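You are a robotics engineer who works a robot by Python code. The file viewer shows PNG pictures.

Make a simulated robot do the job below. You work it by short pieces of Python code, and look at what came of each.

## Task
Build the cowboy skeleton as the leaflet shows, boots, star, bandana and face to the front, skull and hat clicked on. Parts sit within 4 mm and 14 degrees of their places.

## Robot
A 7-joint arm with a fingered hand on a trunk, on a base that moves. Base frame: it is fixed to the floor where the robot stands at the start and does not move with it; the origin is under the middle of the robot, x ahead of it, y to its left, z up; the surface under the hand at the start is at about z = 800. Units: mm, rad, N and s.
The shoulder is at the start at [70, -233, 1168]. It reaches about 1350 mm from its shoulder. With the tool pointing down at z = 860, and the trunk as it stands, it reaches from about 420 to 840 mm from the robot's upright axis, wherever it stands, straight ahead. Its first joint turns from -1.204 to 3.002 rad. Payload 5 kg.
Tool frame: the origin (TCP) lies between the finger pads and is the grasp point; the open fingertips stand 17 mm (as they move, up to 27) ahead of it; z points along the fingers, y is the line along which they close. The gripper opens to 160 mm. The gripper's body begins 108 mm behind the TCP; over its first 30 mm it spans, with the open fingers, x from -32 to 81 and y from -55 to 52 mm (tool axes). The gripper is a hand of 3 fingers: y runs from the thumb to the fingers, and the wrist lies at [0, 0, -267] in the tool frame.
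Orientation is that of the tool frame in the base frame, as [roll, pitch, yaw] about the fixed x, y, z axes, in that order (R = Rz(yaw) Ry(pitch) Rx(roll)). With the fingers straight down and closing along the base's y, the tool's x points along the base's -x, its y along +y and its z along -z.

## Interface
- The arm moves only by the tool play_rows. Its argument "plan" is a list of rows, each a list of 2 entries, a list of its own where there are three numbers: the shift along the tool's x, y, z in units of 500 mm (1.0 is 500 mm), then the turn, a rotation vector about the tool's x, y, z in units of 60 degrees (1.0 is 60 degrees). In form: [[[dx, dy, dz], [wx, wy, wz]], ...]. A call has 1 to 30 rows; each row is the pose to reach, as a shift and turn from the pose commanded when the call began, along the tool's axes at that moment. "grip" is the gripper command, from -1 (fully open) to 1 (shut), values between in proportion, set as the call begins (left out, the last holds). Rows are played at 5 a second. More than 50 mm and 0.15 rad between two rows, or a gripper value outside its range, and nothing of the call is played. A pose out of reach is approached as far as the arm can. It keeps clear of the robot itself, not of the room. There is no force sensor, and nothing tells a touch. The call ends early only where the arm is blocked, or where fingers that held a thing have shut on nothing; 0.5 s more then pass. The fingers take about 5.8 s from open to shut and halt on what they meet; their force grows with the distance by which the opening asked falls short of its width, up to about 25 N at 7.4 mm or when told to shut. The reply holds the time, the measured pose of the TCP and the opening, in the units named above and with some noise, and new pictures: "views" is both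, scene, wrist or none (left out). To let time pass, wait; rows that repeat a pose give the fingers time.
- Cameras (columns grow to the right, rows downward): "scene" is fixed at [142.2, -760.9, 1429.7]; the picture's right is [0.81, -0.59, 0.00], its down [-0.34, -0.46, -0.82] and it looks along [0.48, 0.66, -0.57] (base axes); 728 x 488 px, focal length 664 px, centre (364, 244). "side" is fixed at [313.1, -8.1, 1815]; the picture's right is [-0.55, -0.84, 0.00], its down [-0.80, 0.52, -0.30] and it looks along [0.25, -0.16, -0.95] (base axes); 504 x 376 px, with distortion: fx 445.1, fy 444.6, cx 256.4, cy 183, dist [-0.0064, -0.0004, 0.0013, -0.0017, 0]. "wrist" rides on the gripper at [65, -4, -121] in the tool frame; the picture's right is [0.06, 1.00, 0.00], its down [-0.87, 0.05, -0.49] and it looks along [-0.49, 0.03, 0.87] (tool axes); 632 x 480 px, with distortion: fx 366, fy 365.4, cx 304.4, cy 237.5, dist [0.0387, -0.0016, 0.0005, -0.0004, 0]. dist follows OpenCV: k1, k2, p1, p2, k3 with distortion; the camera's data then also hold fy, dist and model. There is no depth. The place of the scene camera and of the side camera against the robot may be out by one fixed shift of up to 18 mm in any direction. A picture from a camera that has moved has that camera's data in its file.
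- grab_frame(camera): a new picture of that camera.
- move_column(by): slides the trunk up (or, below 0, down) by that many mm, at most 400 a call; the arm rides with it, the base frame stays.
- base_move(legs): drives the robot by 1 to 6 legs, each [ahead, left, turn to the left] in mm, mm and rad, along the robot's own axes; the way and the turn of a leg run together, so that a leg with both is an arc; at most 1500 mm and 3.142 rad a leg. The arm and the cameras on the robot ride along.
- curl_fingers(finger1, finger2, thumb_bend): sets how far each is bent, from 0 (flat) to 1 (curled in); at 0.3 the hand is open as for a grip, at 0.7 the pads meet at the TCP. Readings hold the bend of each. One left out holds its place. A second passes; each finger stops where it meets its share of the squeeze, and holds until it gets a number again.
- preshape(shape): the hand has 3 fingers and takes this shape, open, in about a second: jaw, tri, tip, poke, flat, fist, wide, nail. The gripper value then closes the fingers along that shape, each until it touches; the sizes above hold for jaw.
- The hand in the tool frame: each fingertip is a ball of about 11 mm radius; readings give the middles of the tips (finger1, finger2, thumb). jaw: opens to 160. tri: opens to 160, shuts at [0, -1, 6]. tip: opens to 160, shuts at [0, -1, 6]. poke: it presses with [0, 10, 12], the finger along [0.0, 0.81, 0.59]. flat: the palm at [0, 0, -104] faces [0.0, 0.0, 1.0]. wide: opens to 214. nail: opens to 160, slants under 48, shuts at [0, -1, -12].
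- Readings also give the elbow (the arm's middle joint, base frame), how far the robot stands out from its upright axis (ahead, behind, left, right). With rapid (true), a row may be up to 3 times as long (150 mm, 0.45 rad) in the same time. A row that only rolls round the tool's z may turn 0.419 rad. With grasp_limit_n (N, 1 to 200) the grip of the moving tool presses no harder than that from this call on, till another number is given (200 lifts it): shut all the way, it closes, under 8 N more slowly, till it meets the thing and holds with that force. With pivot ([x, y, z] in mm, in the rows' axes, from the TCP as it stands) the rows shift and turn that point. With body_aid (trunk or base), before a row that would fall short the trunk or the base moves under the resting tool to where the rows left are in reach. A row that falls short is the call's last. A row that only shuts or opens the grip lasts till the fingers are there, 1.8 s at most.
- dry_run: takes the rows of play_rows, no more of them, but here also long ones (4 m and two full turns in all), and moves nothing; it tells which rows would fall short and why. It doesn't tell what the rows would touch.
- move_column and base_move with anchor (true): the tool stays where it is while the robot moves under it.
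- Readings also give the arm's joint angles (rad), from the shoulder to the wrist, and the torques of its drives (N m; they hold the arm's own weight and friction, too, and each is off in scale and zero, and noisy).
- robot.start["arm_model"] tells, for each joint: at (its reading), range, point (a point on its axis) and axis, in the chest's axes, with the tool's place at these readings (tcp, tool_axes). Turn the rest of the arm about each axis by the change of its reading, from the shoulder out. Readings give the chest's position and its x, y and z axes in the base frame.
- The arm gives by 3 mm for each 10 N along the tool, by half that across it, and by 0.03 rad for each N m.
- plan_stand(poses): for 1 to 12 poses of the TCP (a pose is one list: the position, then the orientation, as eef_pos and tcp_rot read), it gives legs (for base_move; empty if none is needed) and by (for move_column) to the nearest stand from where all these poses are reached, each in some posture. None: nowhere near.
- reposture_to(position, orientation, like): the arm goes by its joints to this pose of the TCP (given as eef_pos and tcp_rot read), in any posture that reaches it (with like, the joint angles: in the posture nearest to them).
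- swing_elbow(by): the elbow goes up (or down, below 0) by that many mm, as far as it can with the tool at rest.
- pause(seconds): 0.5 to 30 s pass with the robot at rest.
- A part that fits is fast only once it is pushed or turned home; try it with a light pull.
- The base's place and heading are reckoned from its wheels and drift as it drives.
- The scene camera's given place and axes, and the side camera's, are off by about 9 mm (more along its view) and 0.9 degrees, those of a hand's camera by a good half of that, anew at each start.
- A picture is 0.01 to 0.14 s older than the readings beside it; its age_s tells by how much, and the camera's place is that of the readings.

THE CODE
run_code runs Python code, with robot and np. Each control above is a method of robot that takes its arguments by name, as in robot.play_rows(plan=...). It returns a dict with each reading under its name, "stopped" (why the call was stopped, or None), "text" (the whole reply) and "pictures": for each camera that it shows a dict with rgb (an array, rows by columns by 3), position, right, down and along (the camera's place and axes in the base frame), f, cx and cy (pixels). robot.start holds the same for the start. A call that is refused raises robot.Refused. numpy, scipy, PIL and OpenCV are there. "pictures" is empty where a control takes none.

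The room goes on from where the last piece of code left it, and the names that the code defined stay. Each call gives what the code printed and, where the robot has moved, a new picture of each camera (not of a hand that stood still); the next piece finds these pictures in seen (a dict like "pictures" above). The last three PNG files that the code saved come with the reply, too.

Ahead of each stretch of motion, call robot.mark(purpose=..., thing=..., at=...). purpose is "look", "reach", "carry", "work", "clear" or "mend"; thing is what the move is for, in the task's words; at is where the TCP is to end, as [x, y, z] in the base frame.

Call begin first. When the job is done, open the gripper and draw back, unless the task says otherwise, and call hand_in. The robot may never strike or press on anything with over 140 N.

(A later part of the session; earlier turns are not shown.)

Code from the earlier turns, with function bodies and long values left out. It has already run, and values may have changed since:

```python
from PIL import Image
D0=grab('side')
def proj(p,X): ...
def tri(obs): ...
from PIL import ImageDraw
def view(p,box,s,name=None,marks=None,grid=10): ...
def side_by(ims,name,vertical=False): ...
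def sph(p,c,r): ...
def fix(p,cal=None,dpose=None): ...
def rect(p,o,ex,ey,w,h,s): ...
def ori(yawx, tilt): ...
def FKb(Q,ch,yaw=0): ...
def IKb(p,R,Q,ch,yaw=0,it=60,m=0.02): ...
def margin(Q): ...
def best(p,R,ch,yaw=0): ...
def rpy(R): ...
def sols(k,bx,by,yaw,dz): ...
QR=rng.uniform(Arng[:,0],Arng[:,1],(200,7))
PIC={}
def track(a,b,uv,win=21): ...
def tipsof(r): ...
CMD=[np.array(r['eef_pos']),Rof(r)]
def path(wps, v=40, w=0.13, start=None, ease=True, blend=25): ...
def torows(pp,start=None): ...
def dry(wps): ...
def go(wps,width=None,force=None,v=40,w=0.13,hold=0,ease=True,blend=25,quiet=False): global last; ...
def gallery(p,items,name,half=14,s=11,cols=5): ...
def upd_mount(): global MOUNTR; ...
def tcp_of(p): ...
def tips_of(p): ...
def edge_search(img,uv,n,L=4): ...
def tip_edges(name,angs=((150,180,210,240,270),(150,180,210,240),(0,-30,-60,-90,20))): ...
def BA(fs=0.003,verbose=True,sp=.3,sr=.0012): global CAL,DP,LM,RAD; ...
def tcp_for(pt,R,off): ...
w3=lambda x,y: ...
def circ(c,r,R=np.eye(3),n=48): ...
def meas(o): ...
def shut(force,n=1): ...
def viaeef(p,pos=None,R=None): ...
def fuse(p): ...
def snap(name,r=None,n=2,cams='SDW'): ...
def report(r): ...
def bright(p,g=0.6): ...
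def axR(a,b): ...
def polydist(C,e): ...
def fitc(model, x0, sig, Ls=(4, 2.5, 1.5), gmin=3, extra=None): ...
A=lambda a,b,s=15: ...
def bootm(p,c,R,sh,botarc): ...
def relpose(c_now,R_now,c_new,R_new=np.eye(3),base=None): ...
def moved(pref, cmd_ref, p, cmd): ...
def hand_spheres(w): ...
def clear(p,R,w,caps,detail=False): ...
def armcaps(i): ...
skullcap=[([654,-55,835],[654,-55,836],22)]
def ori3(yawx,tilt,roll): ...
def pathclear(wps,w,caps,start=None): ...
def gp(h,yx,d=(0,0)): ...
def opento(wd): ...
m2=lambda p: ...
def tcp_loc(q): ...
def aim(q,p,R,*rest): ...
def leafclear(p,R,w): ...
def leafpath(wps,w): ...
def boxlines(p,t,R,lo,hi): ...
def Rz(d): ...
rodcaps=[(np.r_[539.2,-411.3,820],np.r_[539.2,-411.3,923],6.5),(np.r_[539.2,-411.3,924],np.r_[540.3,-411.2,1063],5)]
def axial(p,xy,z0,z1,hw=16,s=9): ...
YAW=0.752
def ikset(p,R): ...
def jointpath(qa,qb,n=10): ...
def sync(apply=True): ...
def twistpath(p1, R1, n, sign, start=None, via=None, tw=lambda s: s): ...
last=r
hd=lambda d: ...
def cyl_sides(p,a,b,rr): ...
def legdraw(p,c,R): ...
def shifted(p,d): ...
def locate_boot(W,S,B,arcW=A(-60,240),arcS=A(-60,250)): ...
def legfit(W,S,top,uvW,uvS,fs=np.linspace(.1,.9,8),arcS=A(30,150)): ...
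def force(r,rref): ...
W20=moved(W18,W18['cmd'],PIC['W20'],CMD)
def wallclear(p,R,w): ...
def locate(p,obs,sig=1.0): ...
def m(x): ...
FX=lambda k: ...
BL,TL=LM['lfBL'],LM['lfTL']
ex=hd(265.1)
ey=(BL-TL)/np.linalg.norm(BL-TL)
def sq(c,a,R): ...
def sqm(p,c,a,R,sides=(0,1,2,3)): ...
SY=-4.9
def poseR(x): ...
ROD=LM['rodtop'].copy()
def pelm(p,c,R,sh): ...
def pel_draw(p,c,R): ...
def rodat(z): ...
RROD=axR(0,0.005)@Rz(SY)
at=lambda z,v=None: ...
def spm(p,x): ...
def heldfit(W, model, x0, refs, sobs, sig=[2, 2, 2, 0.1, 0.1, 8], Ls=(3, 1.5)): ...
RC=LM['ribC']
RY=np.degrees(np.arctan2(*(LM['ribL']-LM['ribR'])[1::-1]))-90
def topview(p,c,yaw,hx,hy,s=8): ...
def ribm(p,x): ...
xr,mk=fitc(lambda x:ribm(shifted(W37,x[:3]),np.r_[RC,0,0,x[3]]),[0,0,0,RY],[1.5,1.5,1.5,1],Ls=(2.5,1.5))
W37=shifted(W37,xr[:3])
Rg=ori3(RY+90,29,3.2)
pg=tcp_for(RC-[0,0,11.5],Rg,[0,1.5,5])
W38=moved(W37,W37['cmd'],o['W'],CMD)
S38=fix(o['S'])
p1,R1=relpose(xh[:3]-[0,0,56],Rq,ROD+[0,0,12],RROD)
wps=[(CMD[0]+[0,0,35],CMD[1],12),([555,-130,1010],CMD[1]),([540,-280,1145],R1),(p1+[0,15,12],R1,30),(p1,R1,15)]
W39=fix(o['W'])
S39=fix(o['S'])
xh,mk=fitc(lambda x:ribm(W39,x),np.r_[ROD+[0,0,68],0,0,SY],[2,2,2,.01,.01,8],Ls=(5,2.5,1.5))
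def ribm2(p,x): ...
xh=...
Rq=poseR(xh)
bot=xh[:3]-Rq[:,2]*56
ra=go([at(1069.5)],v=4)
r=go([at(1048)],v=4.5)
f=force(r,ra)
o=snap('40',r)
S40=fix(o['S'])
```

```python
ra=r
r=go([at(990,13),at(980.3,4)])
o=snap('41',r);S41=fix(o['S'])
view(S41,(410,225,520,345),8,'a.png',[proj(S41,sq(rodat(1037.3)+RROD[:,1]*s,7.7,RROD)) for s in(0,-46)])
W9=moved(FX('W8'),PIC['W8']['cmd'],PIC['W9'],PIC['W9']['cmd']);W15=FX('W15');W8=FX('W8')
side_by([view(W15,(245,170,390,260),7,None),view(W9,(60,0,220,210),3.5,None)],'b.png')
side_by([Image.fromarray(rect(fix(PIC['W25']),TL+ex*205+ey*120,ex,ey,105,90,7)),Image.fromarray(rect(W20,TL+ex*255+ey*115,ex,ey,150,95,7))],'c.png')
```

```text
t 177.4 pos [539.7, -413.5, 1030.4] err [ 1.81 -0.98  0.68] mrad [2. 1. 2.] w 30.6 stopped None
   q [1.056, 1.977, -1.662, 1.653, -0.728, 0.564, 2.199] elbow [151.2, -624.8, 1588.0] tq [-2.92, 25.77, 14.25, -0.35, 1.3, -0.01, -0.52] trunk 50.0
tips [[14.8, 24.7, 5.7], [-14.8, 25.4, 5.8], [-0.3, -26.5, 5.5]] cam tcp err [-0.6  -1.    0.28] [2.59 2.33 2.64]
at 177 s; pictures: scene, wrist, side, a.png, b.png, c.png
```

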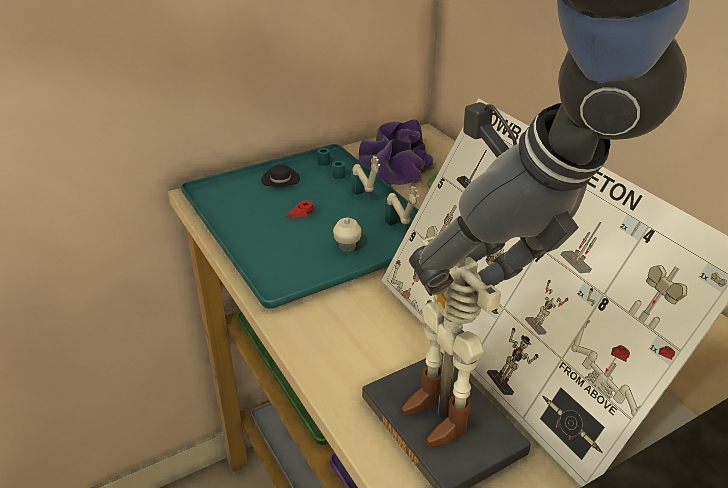

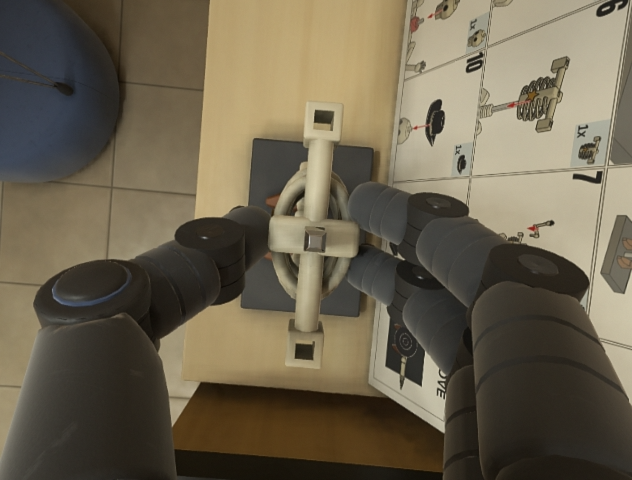

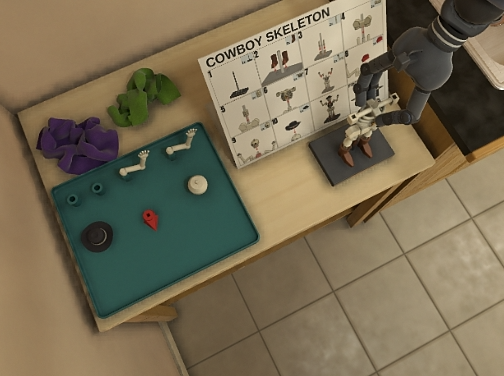

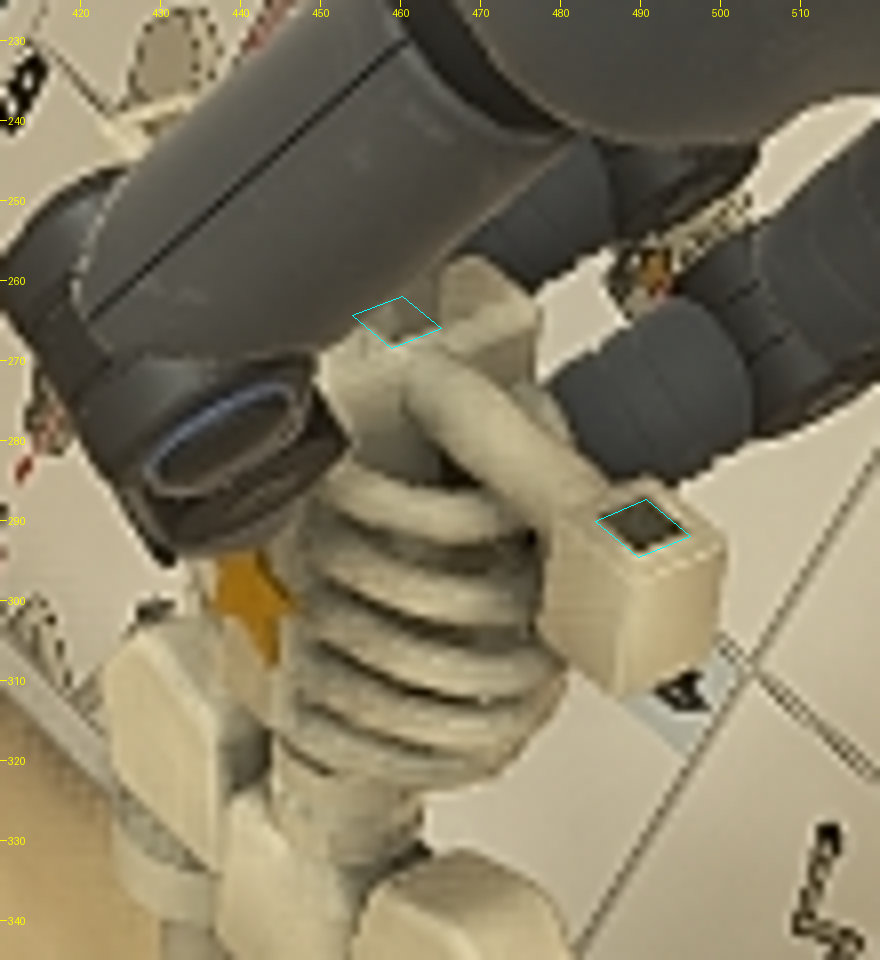

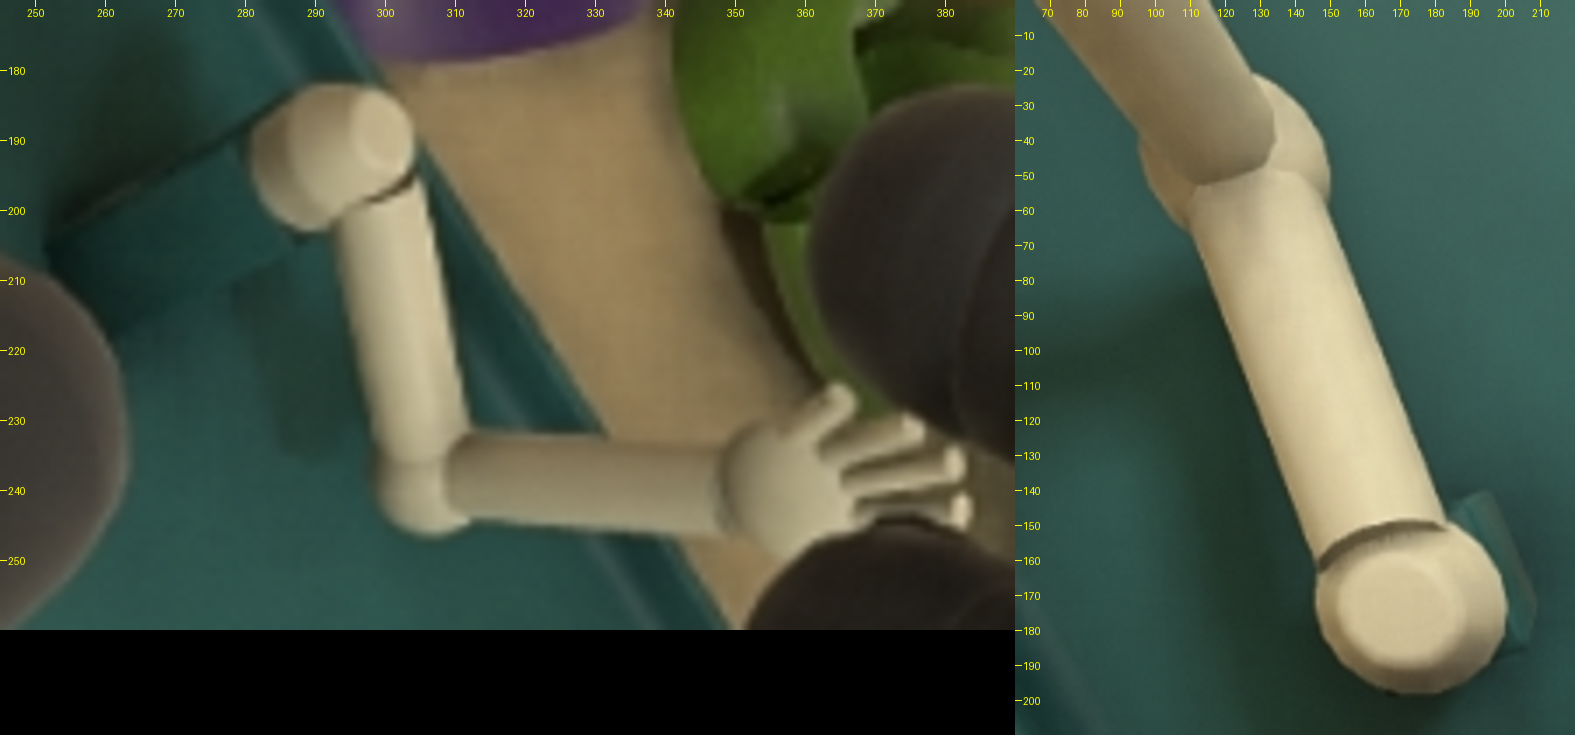

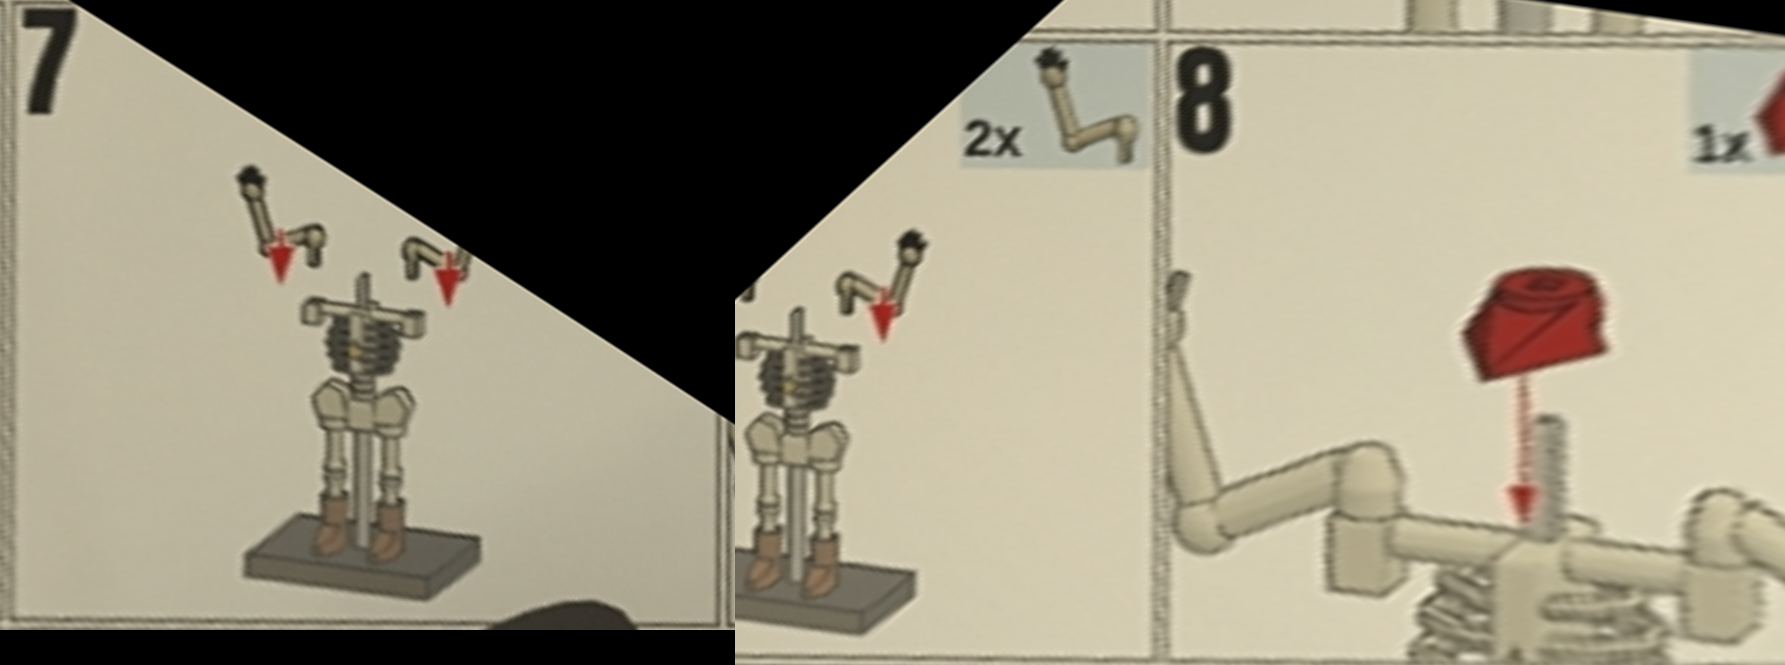

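```python
W32=FX('W32');S=FX('S41')
ST1=tri([(W15,(299.5,188.8)),(S,(357,165.6)),(fix(D0),(123,171.1))]);ST2=tri([(W9,(170.5,172.5)),(S,(391.9,194.4)),(fix(D0),(169.3,150))]);print(ST1,ST2)
def sideview(p,c,yaw,s=7,x0=-15,x1=85,z0=-55,z1=60):
    e=hd(yaw);im=Image.fromarray(rect(bright(p,.75),np.array(c)+e*x0+[0,0,z1],e,[0,0,-1],x1-x0,z1-z0,s));dr=ImageDraw.Draw(im)
    for v in range((x0//10+1)*10,x1,10): dr.line([((v-x0)*s,0),((v-x0)*s,8 if v else im.height)],fill='yellow');dr.text(((v-x0)*s-5,10),str(v),fill='yellow')
    for v in range((z0//10+1)*10,z1,10): dr.line([(0,(z1-v)*s),(8 if v else im.width,(z1-v)*s)],fill='yellow');dr.text((10,(z1-v)*s-5),str(v),fill='yellow')
    return im
side_by([sideview(W15,ST1[0],265),sideview(S,ST1[0],265)],'a.png')
side_by([sideview(W32,ST1[0],265,x1=60,z1=10),sideview(W32,ST2[0],265,x1=60,z1=10),sideview(W15,ST2[0],265,x1=60,z1=10)],'b.png')
```

```text
(array([764.1 ,  72.85, 860.05]), [0.4, 0.5, 0.6]) (array([753.16, -41.1 , 860.38]), [1.0, 0.6, 1.3])
at 177 s; pictures: a.png, b.png
```

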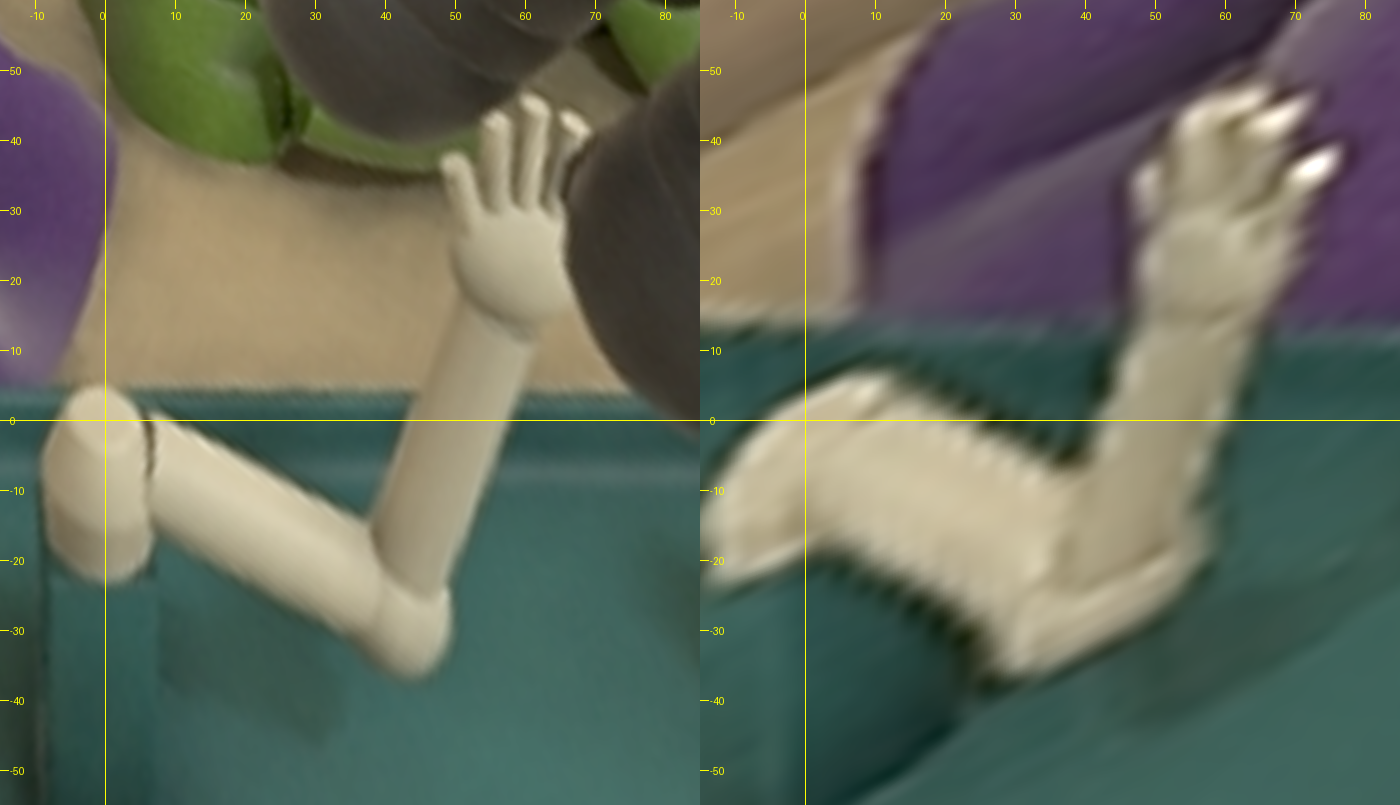

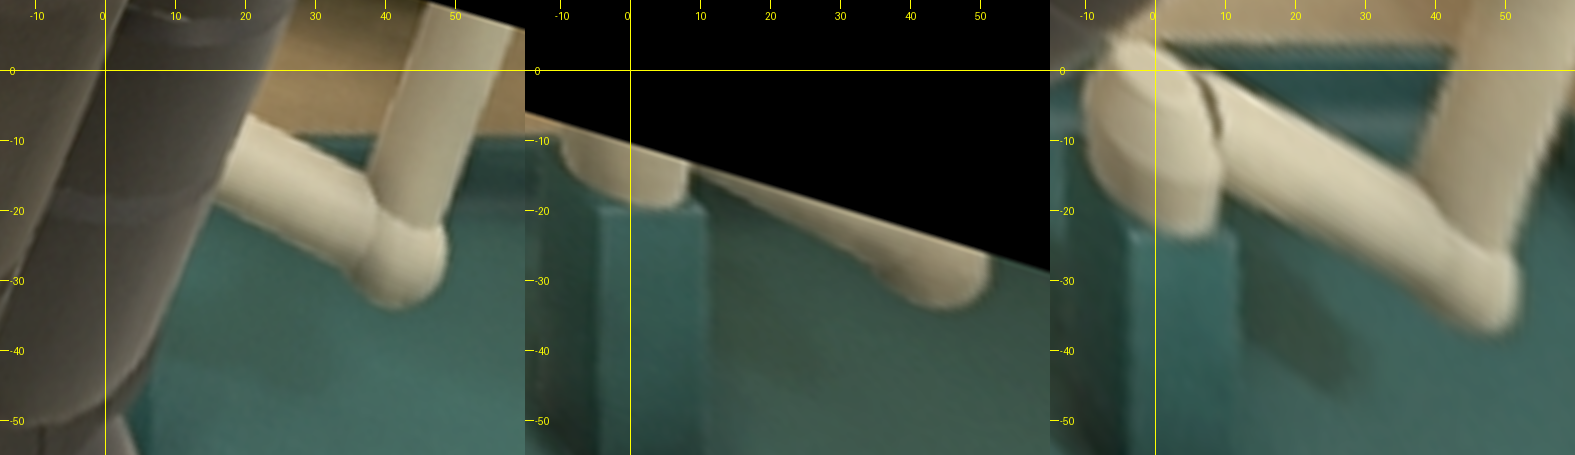

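```python
CH=np.array(last['chest position'])
SOCK={'L':rodat(1037.3)+RROD[:,1]*46,'R':rodat(1037.3)-RROD[:,1]*46}
def armgrasp(st,yaw,tilt=27,cam='top',dz=0):
    R=ori(yaw+180,tilt) if cam=='top' else ori(yaw,-tilt)
    return tcp_for(np.array(st)+hd(yaw)*18.5+[0,0,-12.6+dz],R,[0,-0.3,5.5]),R
for tilt in (27,20):
  for dz in (0,35):
    p,R=armgrasp(SOCK['L']+[0,0,14+dz],85.1,tilt)
    Q,e,P=IKb(p,R,QR,CH,YAW,it=70);ok=(e<2e-3)&(P[:,3,1]<170)&(P[:,3,2]>930);Q,E=Q[ok],P[ok,3];print(tilt,dz,len(Q))
    if len(Q):
        idx=np.argsort(Q[:,2])
        for i in idx[np.linspace(0,len(idx)-1,9).astype(int)]: print('  ',Q[i],E[i].round(),margin(Q)[i].round(2))
```

```text
27 0 84
   [-0.89  2.55 -0.59  1.91 -0.34  0.23 -0.04] [ 410. -118. 1764.] 0.02
   [-0.87  2.52 -0.57  1.91 -0.39  0.22 -0.06] [ 410. -133. 1766.] 0.04
   [-0.76  2.37 -0.46  1.89 -0.63  0.18 -0.16] [ 403. -222. 1762.] 0.2
   [-0.51  1.94 -0.18  1.84 -1.24 -0.03 -0.37] [ 366. -427. 1654.] 0.22
   [-0.44  1.78 -0.08  1.82 -1.45 -0.14 -0.41] [ 348. -475. 1587.] 0.02
   [ 1.12  0.06  1.42  1.82  1.45 -0.14  0.61] [ 332.  164. 1264.] 0.02
   [ 1.15  0.06  1.45  1.82  1.41 -0.12  0.61] [ 335.  169. 1276.] 0.05
   [2.01 0.34 2.31 1.91 0.15 0.24 0.16] [ 410.   45. 1700.] 0.26
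   [ 2.24  0.58  2.55  1.91 -0.32  0.23 -0.04] [ 411. -111. 1763.] 0.02
27 35 80
   [-0.8   2.55 -0.6   1.93 -0.4   0.25 -0.08] [ 393. -135. 1795.] 0.02
   [-0.79  2.53 -0.59  1.93 -0.43  0.25 -0.09] [ 392. -146. 1796.] 0.04
   [-0.75  2.48 -0.56  1.93 -0.5   0.24 -0.12] [ 390. -173. 1796.] 0.08
   [-0.46  2.04 -0.28  1.88 -1.17  0.04 -0.35] [ 361. -402. 1706.] 0.3
   [-0.33  1.83 -0.18  1.85 -1.45 -0.09 -0.41] [ 342. -473. 1620.] 0.02
   [-0.33  1.83 -0.18  1.85 -1.45 -0.09 -0.41] [ 342. -473. 1620.] 0.02
   [1.82 0.16 2.04 1.92 0.57 0.22 0.3 ] [ 389.  147. 1620.] 0.53
   [ 2.2   0.44  2.41  1.94 -0.11  0.27  0.03] [ 397.  -36. 1774.] 0.16
   [ 2.35  0.6   2.55  1.93 -0.41  0.25 -0.09] [ 392. -140. 1796.] 0.02
20 0 108
   [-0.86  2.55 -0.68  1.91 -0.16  0.23 -0.06] [ 405. -127. 1775.] 0.02
   [-0.84  2.53 -0.67  1.91 -0.19  0.23 -0.07] [ 403. -138. 1777.] 0.04
   [ 0.16  1.7  -0.57  1.82 -1.45 -0.14 -0.5 ] [ 312. -522. 1560.] 0.02
   [ 0.16  1.7  -0.57  1.82 -1.45 -0.14 -0.5 ] [ 312. -522. 1560.] 0.02
   [-0.34  1.96 -0.38  1.86 -1.09  0.03 -0.41] [ 344. -445. 1678.] 0.38
   [ 1.24  0.12  1.53  1.83  1.42 -0.13  0.51] [ 367.  154. 1323.] 0.04
   [1.47 0.13 1.74 1.86 1.13 0.01 0.44] [ 389.  166. 1439.] 0.33
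   [2.04 0.39 2.26 1.91 0.28 0.22 0.12] [ 414.   14. 1714.] 0.31
   [ 2.39  0.72  2.55  1.91 -0.37  0.21 -0.15] [ 395. -204. 1781.] 0.02
20 35 106
   [-0.77  2.54 -0.7   1.94 -0.22  0.26 -0.1 ] [ 385. -146. 1807.] 0.02
   [-0.75  2.52 -0.68  1.94 -0.26  0.26 -0.11] [ 383. -159. 1809.] 0.04
   [ 0.12  1.76 -0.53  1.85 -1.45 -0.09 -0.5 ] [ 308. -520. 1593.] 0.02
   [ 0.12  1.76 -0.53  1.85 -1.45 -0.09 -0.5 ] [ 308. -520. 1593.] 0.02
   [-0.21  1.95 -0.42  1.88 -1.17  0.04 -0.43] [ 327. -463. 1685.] 0.29
   [ 1.3   0.12  1.51  1.85  1.42 -0.08  0.47] [ 376.  158. 1357.] 0.05
   [1.52 0.13 1.71 1.88 1.14 0.05 0.4 ] [ 390.  168. 1468.] 0.33
   [2.12 0.38 2.24 1.94 0.24 0.26 0.08] [ 400.    6. 1750.] 0.33
   [ 2.51  0.74  2.55  1.93 -0.48  0.23 -0.2 ] [ 372. -240. 1807.] 0.02
at 177 s; pictures: none, as the robot has not moved
```

```python
ST={1:ST1[0],2:np.array([753.3,-41.3,860.1])}
lfcaps=[(LM['lfBL'],LM['lfTL'],3),(LM['lfTL'],LM['lfTL']+hd(265)*410,3)]
pg,Rg=armgrasp(ST[1],265);pg2,Rg2=armgrasp(ST[2],265,16,dz=.5)
print(clear(pg,Rg,30,lfcaps+armcaps(2)+skullcap,True),clear(pg2,Rg2,30,lfcaps+skullcap,True),clear(pg2,Rg2,30,lfcaps,True))
w1=[(CMD[0]+[0,-3,30],CMD[1],14),(CMD[0]+[0,0,75],CMD[1],30)]
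w2=[([560,-280,1115],Rg),([690,-20,1020],Rg),(pg+[0,0,85],Rg,35),(pg+[0,0,42],Rg,22)]
print(pathclear([a[:2] for a in w1+w2],44,rodcaps+lfcaps),pathclear([a[:2] for a in w2],32,armcaps(1)+armcaps(2),start=w1[-1][:2]))
pp,Rp=armgrasp(SOCK['R']+[0,0,14],265.1)
dry(w1+w2+[(pg,Rg),(pg+[0,0,80],Rg),([580,-200,1130],Rp),(pp+[0,0,70],Rp),(pp,Rp)])
```

```text
(61.9, 0, array([   0.,    0., -267.,   48.])) (23.7, 0, array([   0.,    0., -185.,   34.])) (23.7, 0, array([   0.,    0., -185.,   34.]))
(16.8, 1, array([15.  , 32.43,  6.06, 10.7 ]), array([ 537.89, -415.4 , 1061.48])) (15.5, 5, array([-15.  ,  26.46,   5.87,  10.7 ]), array([762.57,  51.91, 910.32]))
every row is in reach
fingertips at the last pose, as now bent (base frame): [[562.0, -464.0, 1045.0], [560.0, -491.0, 1031.0], [510.0, -474.0, 1039.0]]
at 177 s; pictures: scene, wrist, side
```

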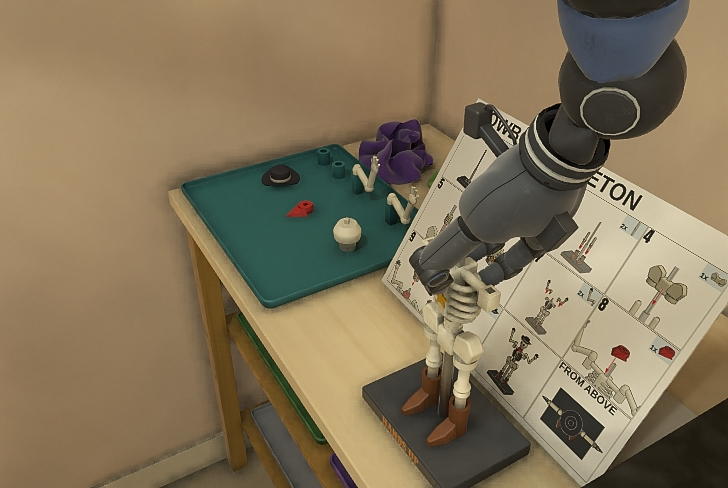

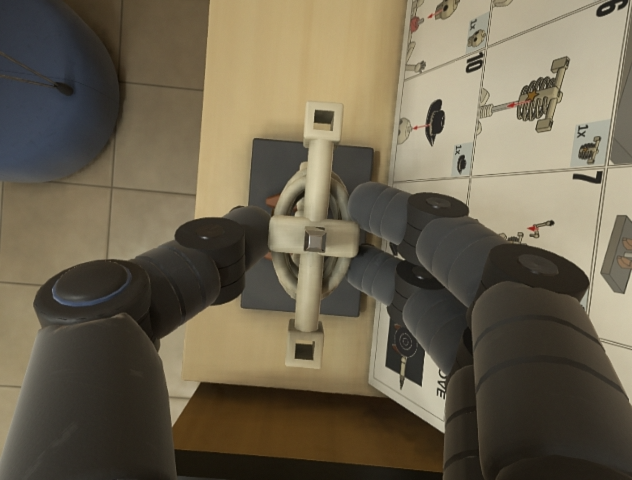

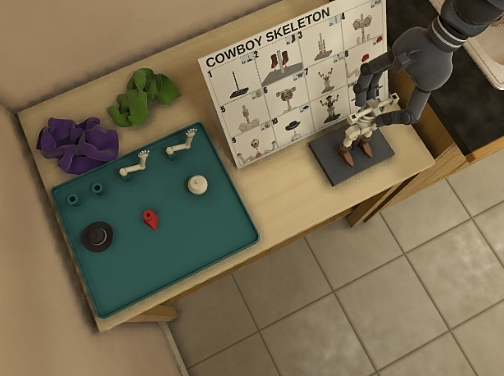

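```python
robot.mark(purpose='clear',thing='rib cage',at=w1[-1][0].tolist())
r=opento(48)
r=go(w1)
robot.mark(purpose='reach',thing='skeleton arm',at=pg.tolist())
r=go(w2,v=46,width=32)
o=snap('42',r)
W42=fix(o['W']);S42=fix(o['S'])
# arm's own frame: origin at the shoulder's top, x toward the elbow, z up
AP={'sh':np.array([0,0,-3.5]),'el':np.array([42.5,0,-25.]),'wr':np.array([55.5,0,15.]),'f':[np.array([49.7,0,36.3]),np.array([55.5,0,42.3]),np.array([61.2,0,45.2]),np.array([66.9,0,42.3]),np.array([72.6,0,36.3])]}
def armdraw(p,c,R):
    g=lambda v:c+R@v
    return [proj(p,circ(c,4.7,R)),proj(p,circ(g([0,0,-4]),7.5,R)),sph(p,g(AP['el']),7.2)]+[proj(p,l) for l in cyl_sides(p,g(AP['sh']),g(AP['el']),5.5)]+[proj(p,circ(g(f),1.7,R,12)) for f in AP['f']]+[proj(p,sq(g([0,0,-32]),6.6,R))]
side_by([view(W42,(260,170,360,410),5,None,armdraw(W42,ST[1],Rz(265))),view(S42,(410,225,520,345),8,None,[proj(S42,sq(SOCK[k],7.7,RROD)) for k in 'LR'])],'a.png')
```

```text
t 178.6 pos [538.4, -412.4, 1028.5] err [ 0.51  0.12 -1.22] mrad [2. 1. 2.] w 47.8 stopped None
   q [1.058, 1.976, -1.663, 1.653, -0.726, 0.562, 2.199] elbow [151.2, -624.8, 1588.0] tq [-2.75, 27.54, 14.91, -0.82, 1.27, 0.33, -0.51] trunk 50.0
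t 180.2 pos [538.5, -411.8, 1105.4] err [0.61 0.72 0.68] mrad [0. 2. 3.] w 47.8 stopped None
   q [1.04, 2.04, -1.515, 1.696, -0.86, 0.59, 2.197] elbow [126.4, -631.0, 1612.7] tq [-4.94, 27.36, 15.86, -0.87, 1.21, 0.4, -0.53] trunk 50.0
t 184.3 pos [763.8, 52.0, 894.4] err [1.23 0.09 0.05] mrad [3. 0. 3.] w 31.5 stopped None
   q [1.065, 1.18, -1.426, 1.203, -0.84, 0.251, 2.44] elbow [418.3, -338.5, 1385.7] tq [36.31, 23.07, 15.9, 3.3, 1.77, 0.14, -0.51] trunk 50.0
tips [[15.3, 26.1, 6.2], [-15.1, 27.3, 6.6], [-0.1, -27.8, 5.2]] cam tcp err [-0.12 -0.86 -0.89] [2.68 3.89 1.98]
at 184 s; pictures: scene, wrist, side, a.png
```

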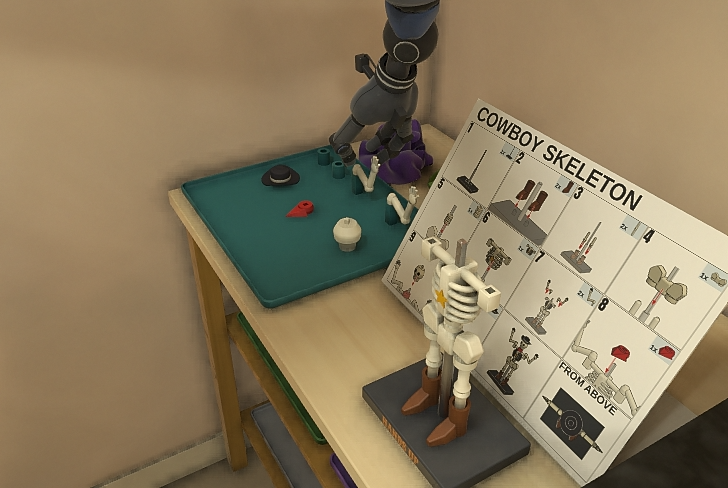

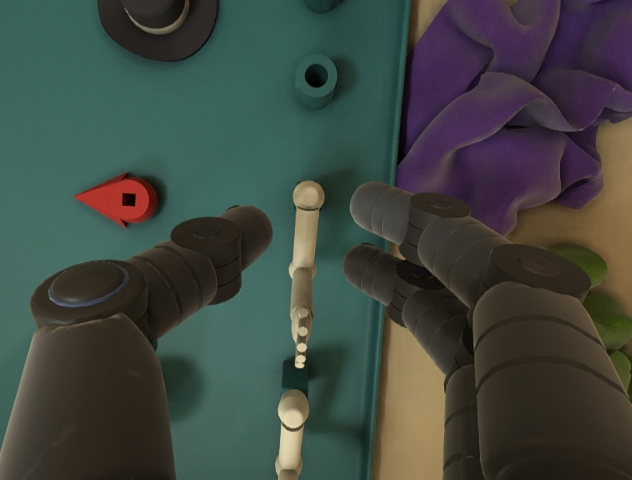

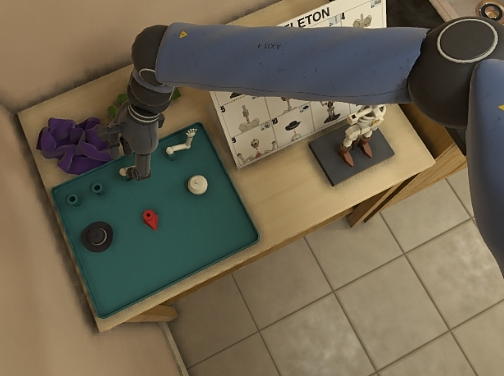

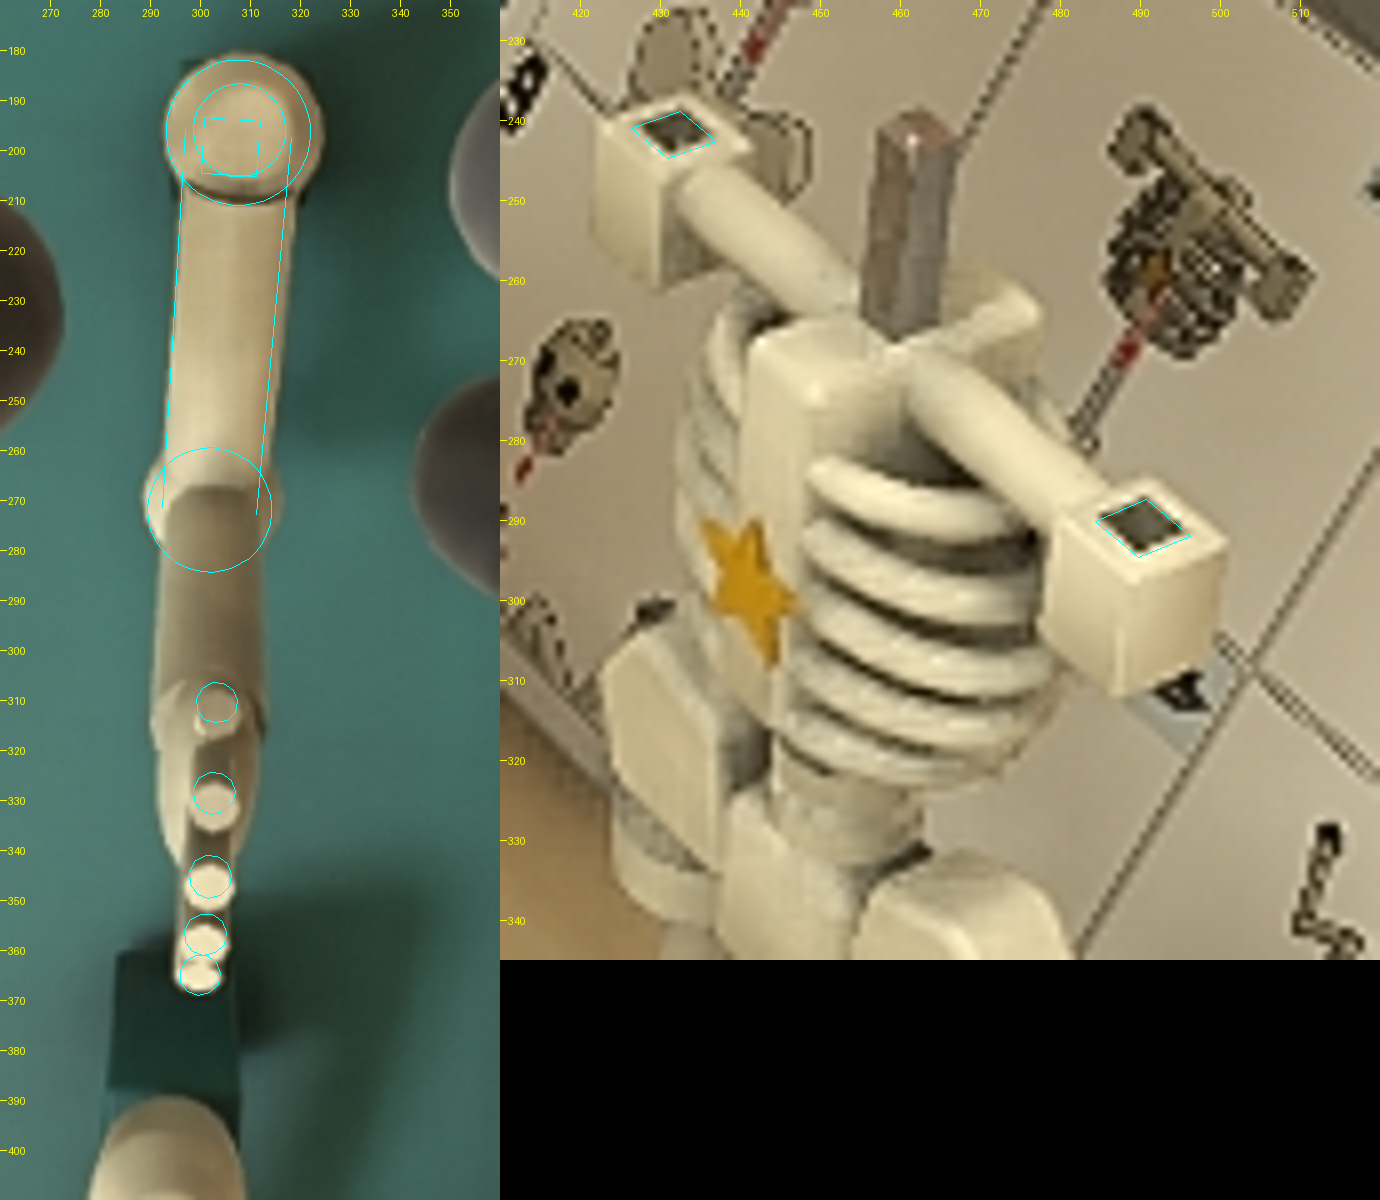

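```python
W42=locate(W42,[(ST[1]-[0,0,4],(308.8,196.2))])
r=go([aim(W42,pg+[0,0,0.3],Rg)],v=12,width=27)
r=shut(10)
o=snap('43',r)
W43=moved(W42,W42['cmd'],o['W'],CMD);S43=fix(o['S'])
side_by([view(W43,(250,160,380,440),4,None,armdraw(W43,ST[1],Rz(265))),view(S43,(325,135,405,215),9,None,armdraw(S43,ST[1],Rz(265))[5:10])],'a.png')
```

```text
locate [-0.57 -0.18 -0.03] [-0.03  0.01]
t 186.3 pos [764.1, 52.5, 852.9] err [ 1.51  0.02 -0.21] mrad [6. 2. 5.] w 25.8 stopped None
   q [1.012, 1.141, -1.422, 1.145, -0.794, 0.262, 2.419] elbow [414.3, -326.0, 1363.5] tq [37.25, 25.42, 15.45, 2.92, 1.69, 0.17, -0.49] trunk 50.0
t 187.8 pos [764.2, 52.8, 852.8] err [ 1.61  0.32 -0.31] mrad [6. 2. 3.] w 8.1 stopped None
   q [1.012, 1.141, -1.422, 1.145, -0.794, 0.262, 2.419] elbow [414.3, -326.0, 1363.5] tq [36.73, 25.74, 15.27, 3.16, 1.5, 0.2, -0.48] trunk 50.0
tips [[14.4, 15.8, 7.6], [-15.3, 14.9, 6.2], [0.2, -14.7, 4.9]] cam tcp err [ 0.82 -0.24 -1.54] [5.4  2.58 2.22]
at 188 s; pictures: scene, wrist, side, a.png
```

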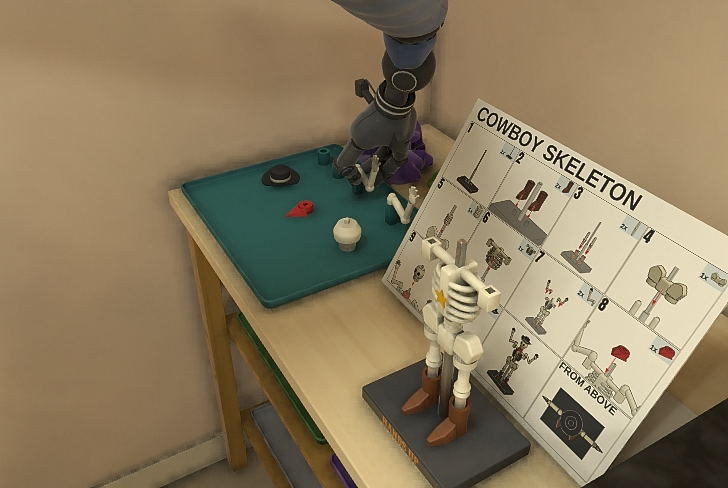

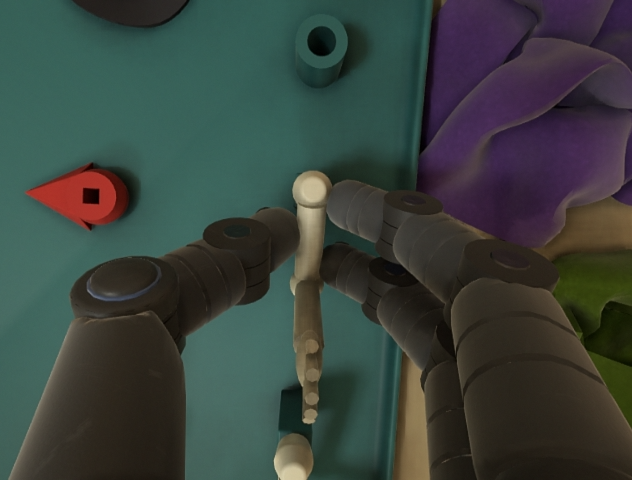

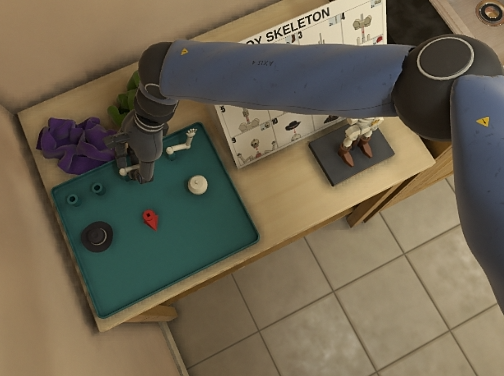

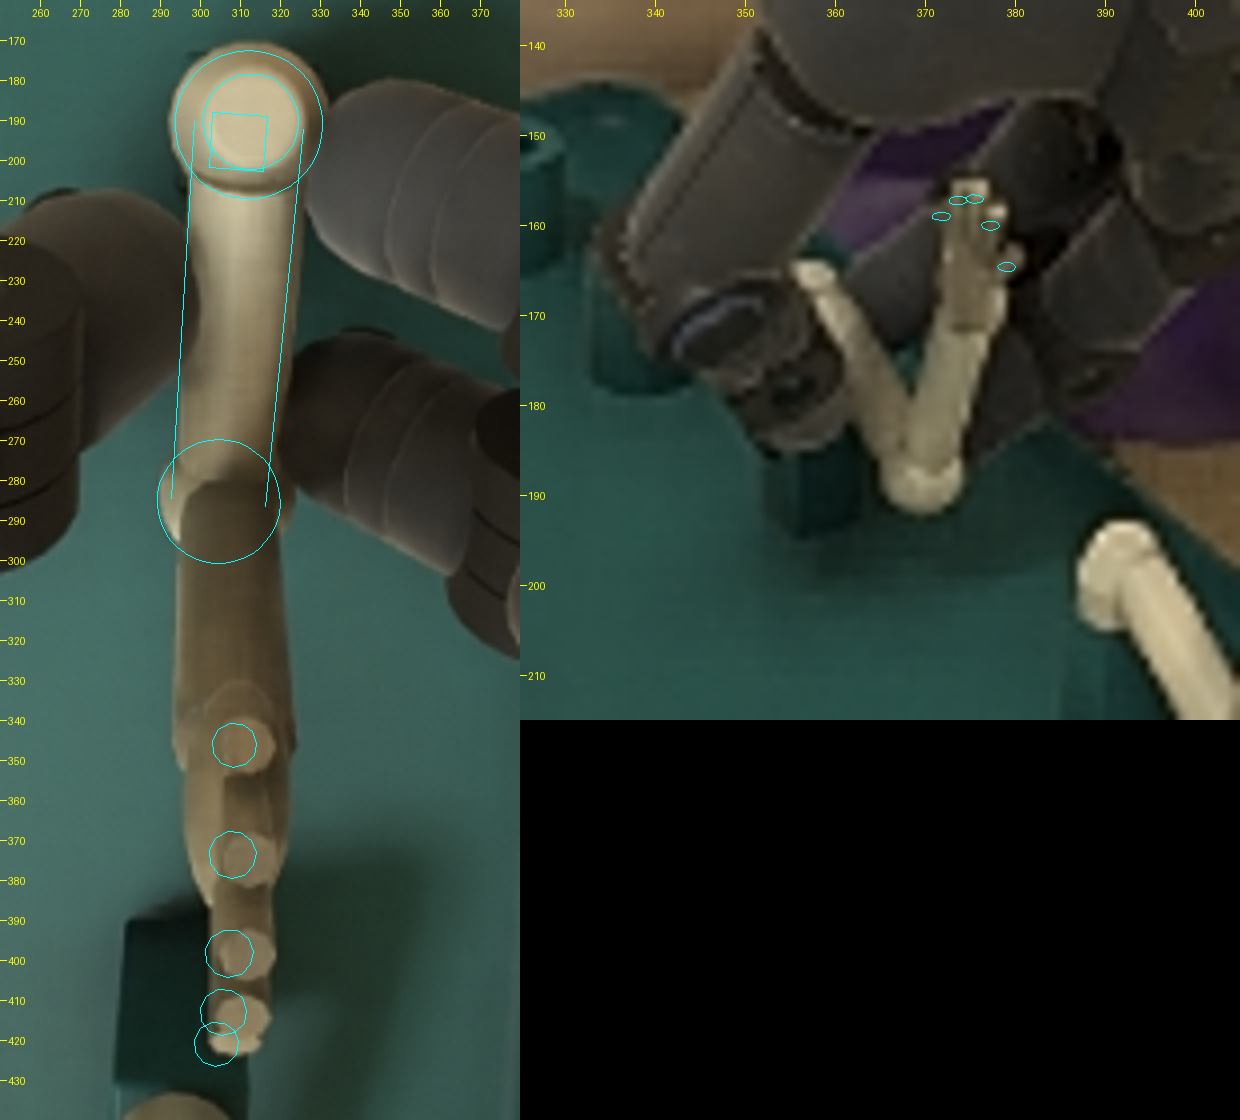

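```python
p1,R1=relpose(ST[1],Rz(265.5),SOCK['R']+[0,0,46],Rz(265.1))
wps=[(CMD[0]+[0,0,28],CMD[1],8),(CMD[0]+[-25,0,90],CMD[1],28),([620,-80,1070],R1),([545,-300,1130],R1),(p1+[0,30,52],R1,35),(p1+[0,0,25],R1,20),(p1,R1,12)]
print(pathclear([a[:2] for a in wps],10,rodcaps+lfcaps));dry(wps+[(p1-[0,0,34],R1)])
robot.mark(purpose='carry',thing='skeleton arm',at=(p1-[0,0,32]).tolist())
r=go(wps,v=44)
o=snap('44',r)
W44=fix(o['W']);S44=fix(o['S']);D44=fix(o['D']);c=SOCK['R']+[0,0,46]
side_by([view(W44,(280,30,350,440),3,None,armdraw(W44,c,Rz(265.1))+[proj(W44,sq(ROD,3.7,RROD)),proj(W44,sq(SOCK['L'],7.7,RROD))]),view(S44,(455,225,590,330),9,None,armdraw(S44,c,Rz(265.1)))],'a.png')
```

```text
(39.4, 1, array([15.  , 15.51,  5.54, 10.7 ]), array([ 534.42, -477.3 , 1076.38]))
every row is in reach
fingertips at the last pose, as now bent (base frame): [[553.0, -463.0, 1043.0], [549.0, -490.0, 1030.0], [521.0, -474.0, 1038.0]]
t 194.3 pos [535.9, -476.6, 1075.6] err [ 1.48  0.7  -0.78] mrad [-0.  3.  3.] w 7.8 stopped None
   q [1.04, 2.054, -1.614, 1.613, -0.791, 0.621, 2.131] elbow [115.1, -634.4, 1615.0] tq [-6.86, 28.41, 15.27, -1.63, 1.13, 0.29, -0.47] trunk 50.0
tips [[14.4, 15.8, 7.6], [-15.2, 15.0, 7.6], [0.2, -14.7, 4.9]] cam tcp err [ 0.15 -1.31 -0.79] [0.83 1.95 2.73]
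at 194 s; pictures: scene, wrist, side, a.png
```

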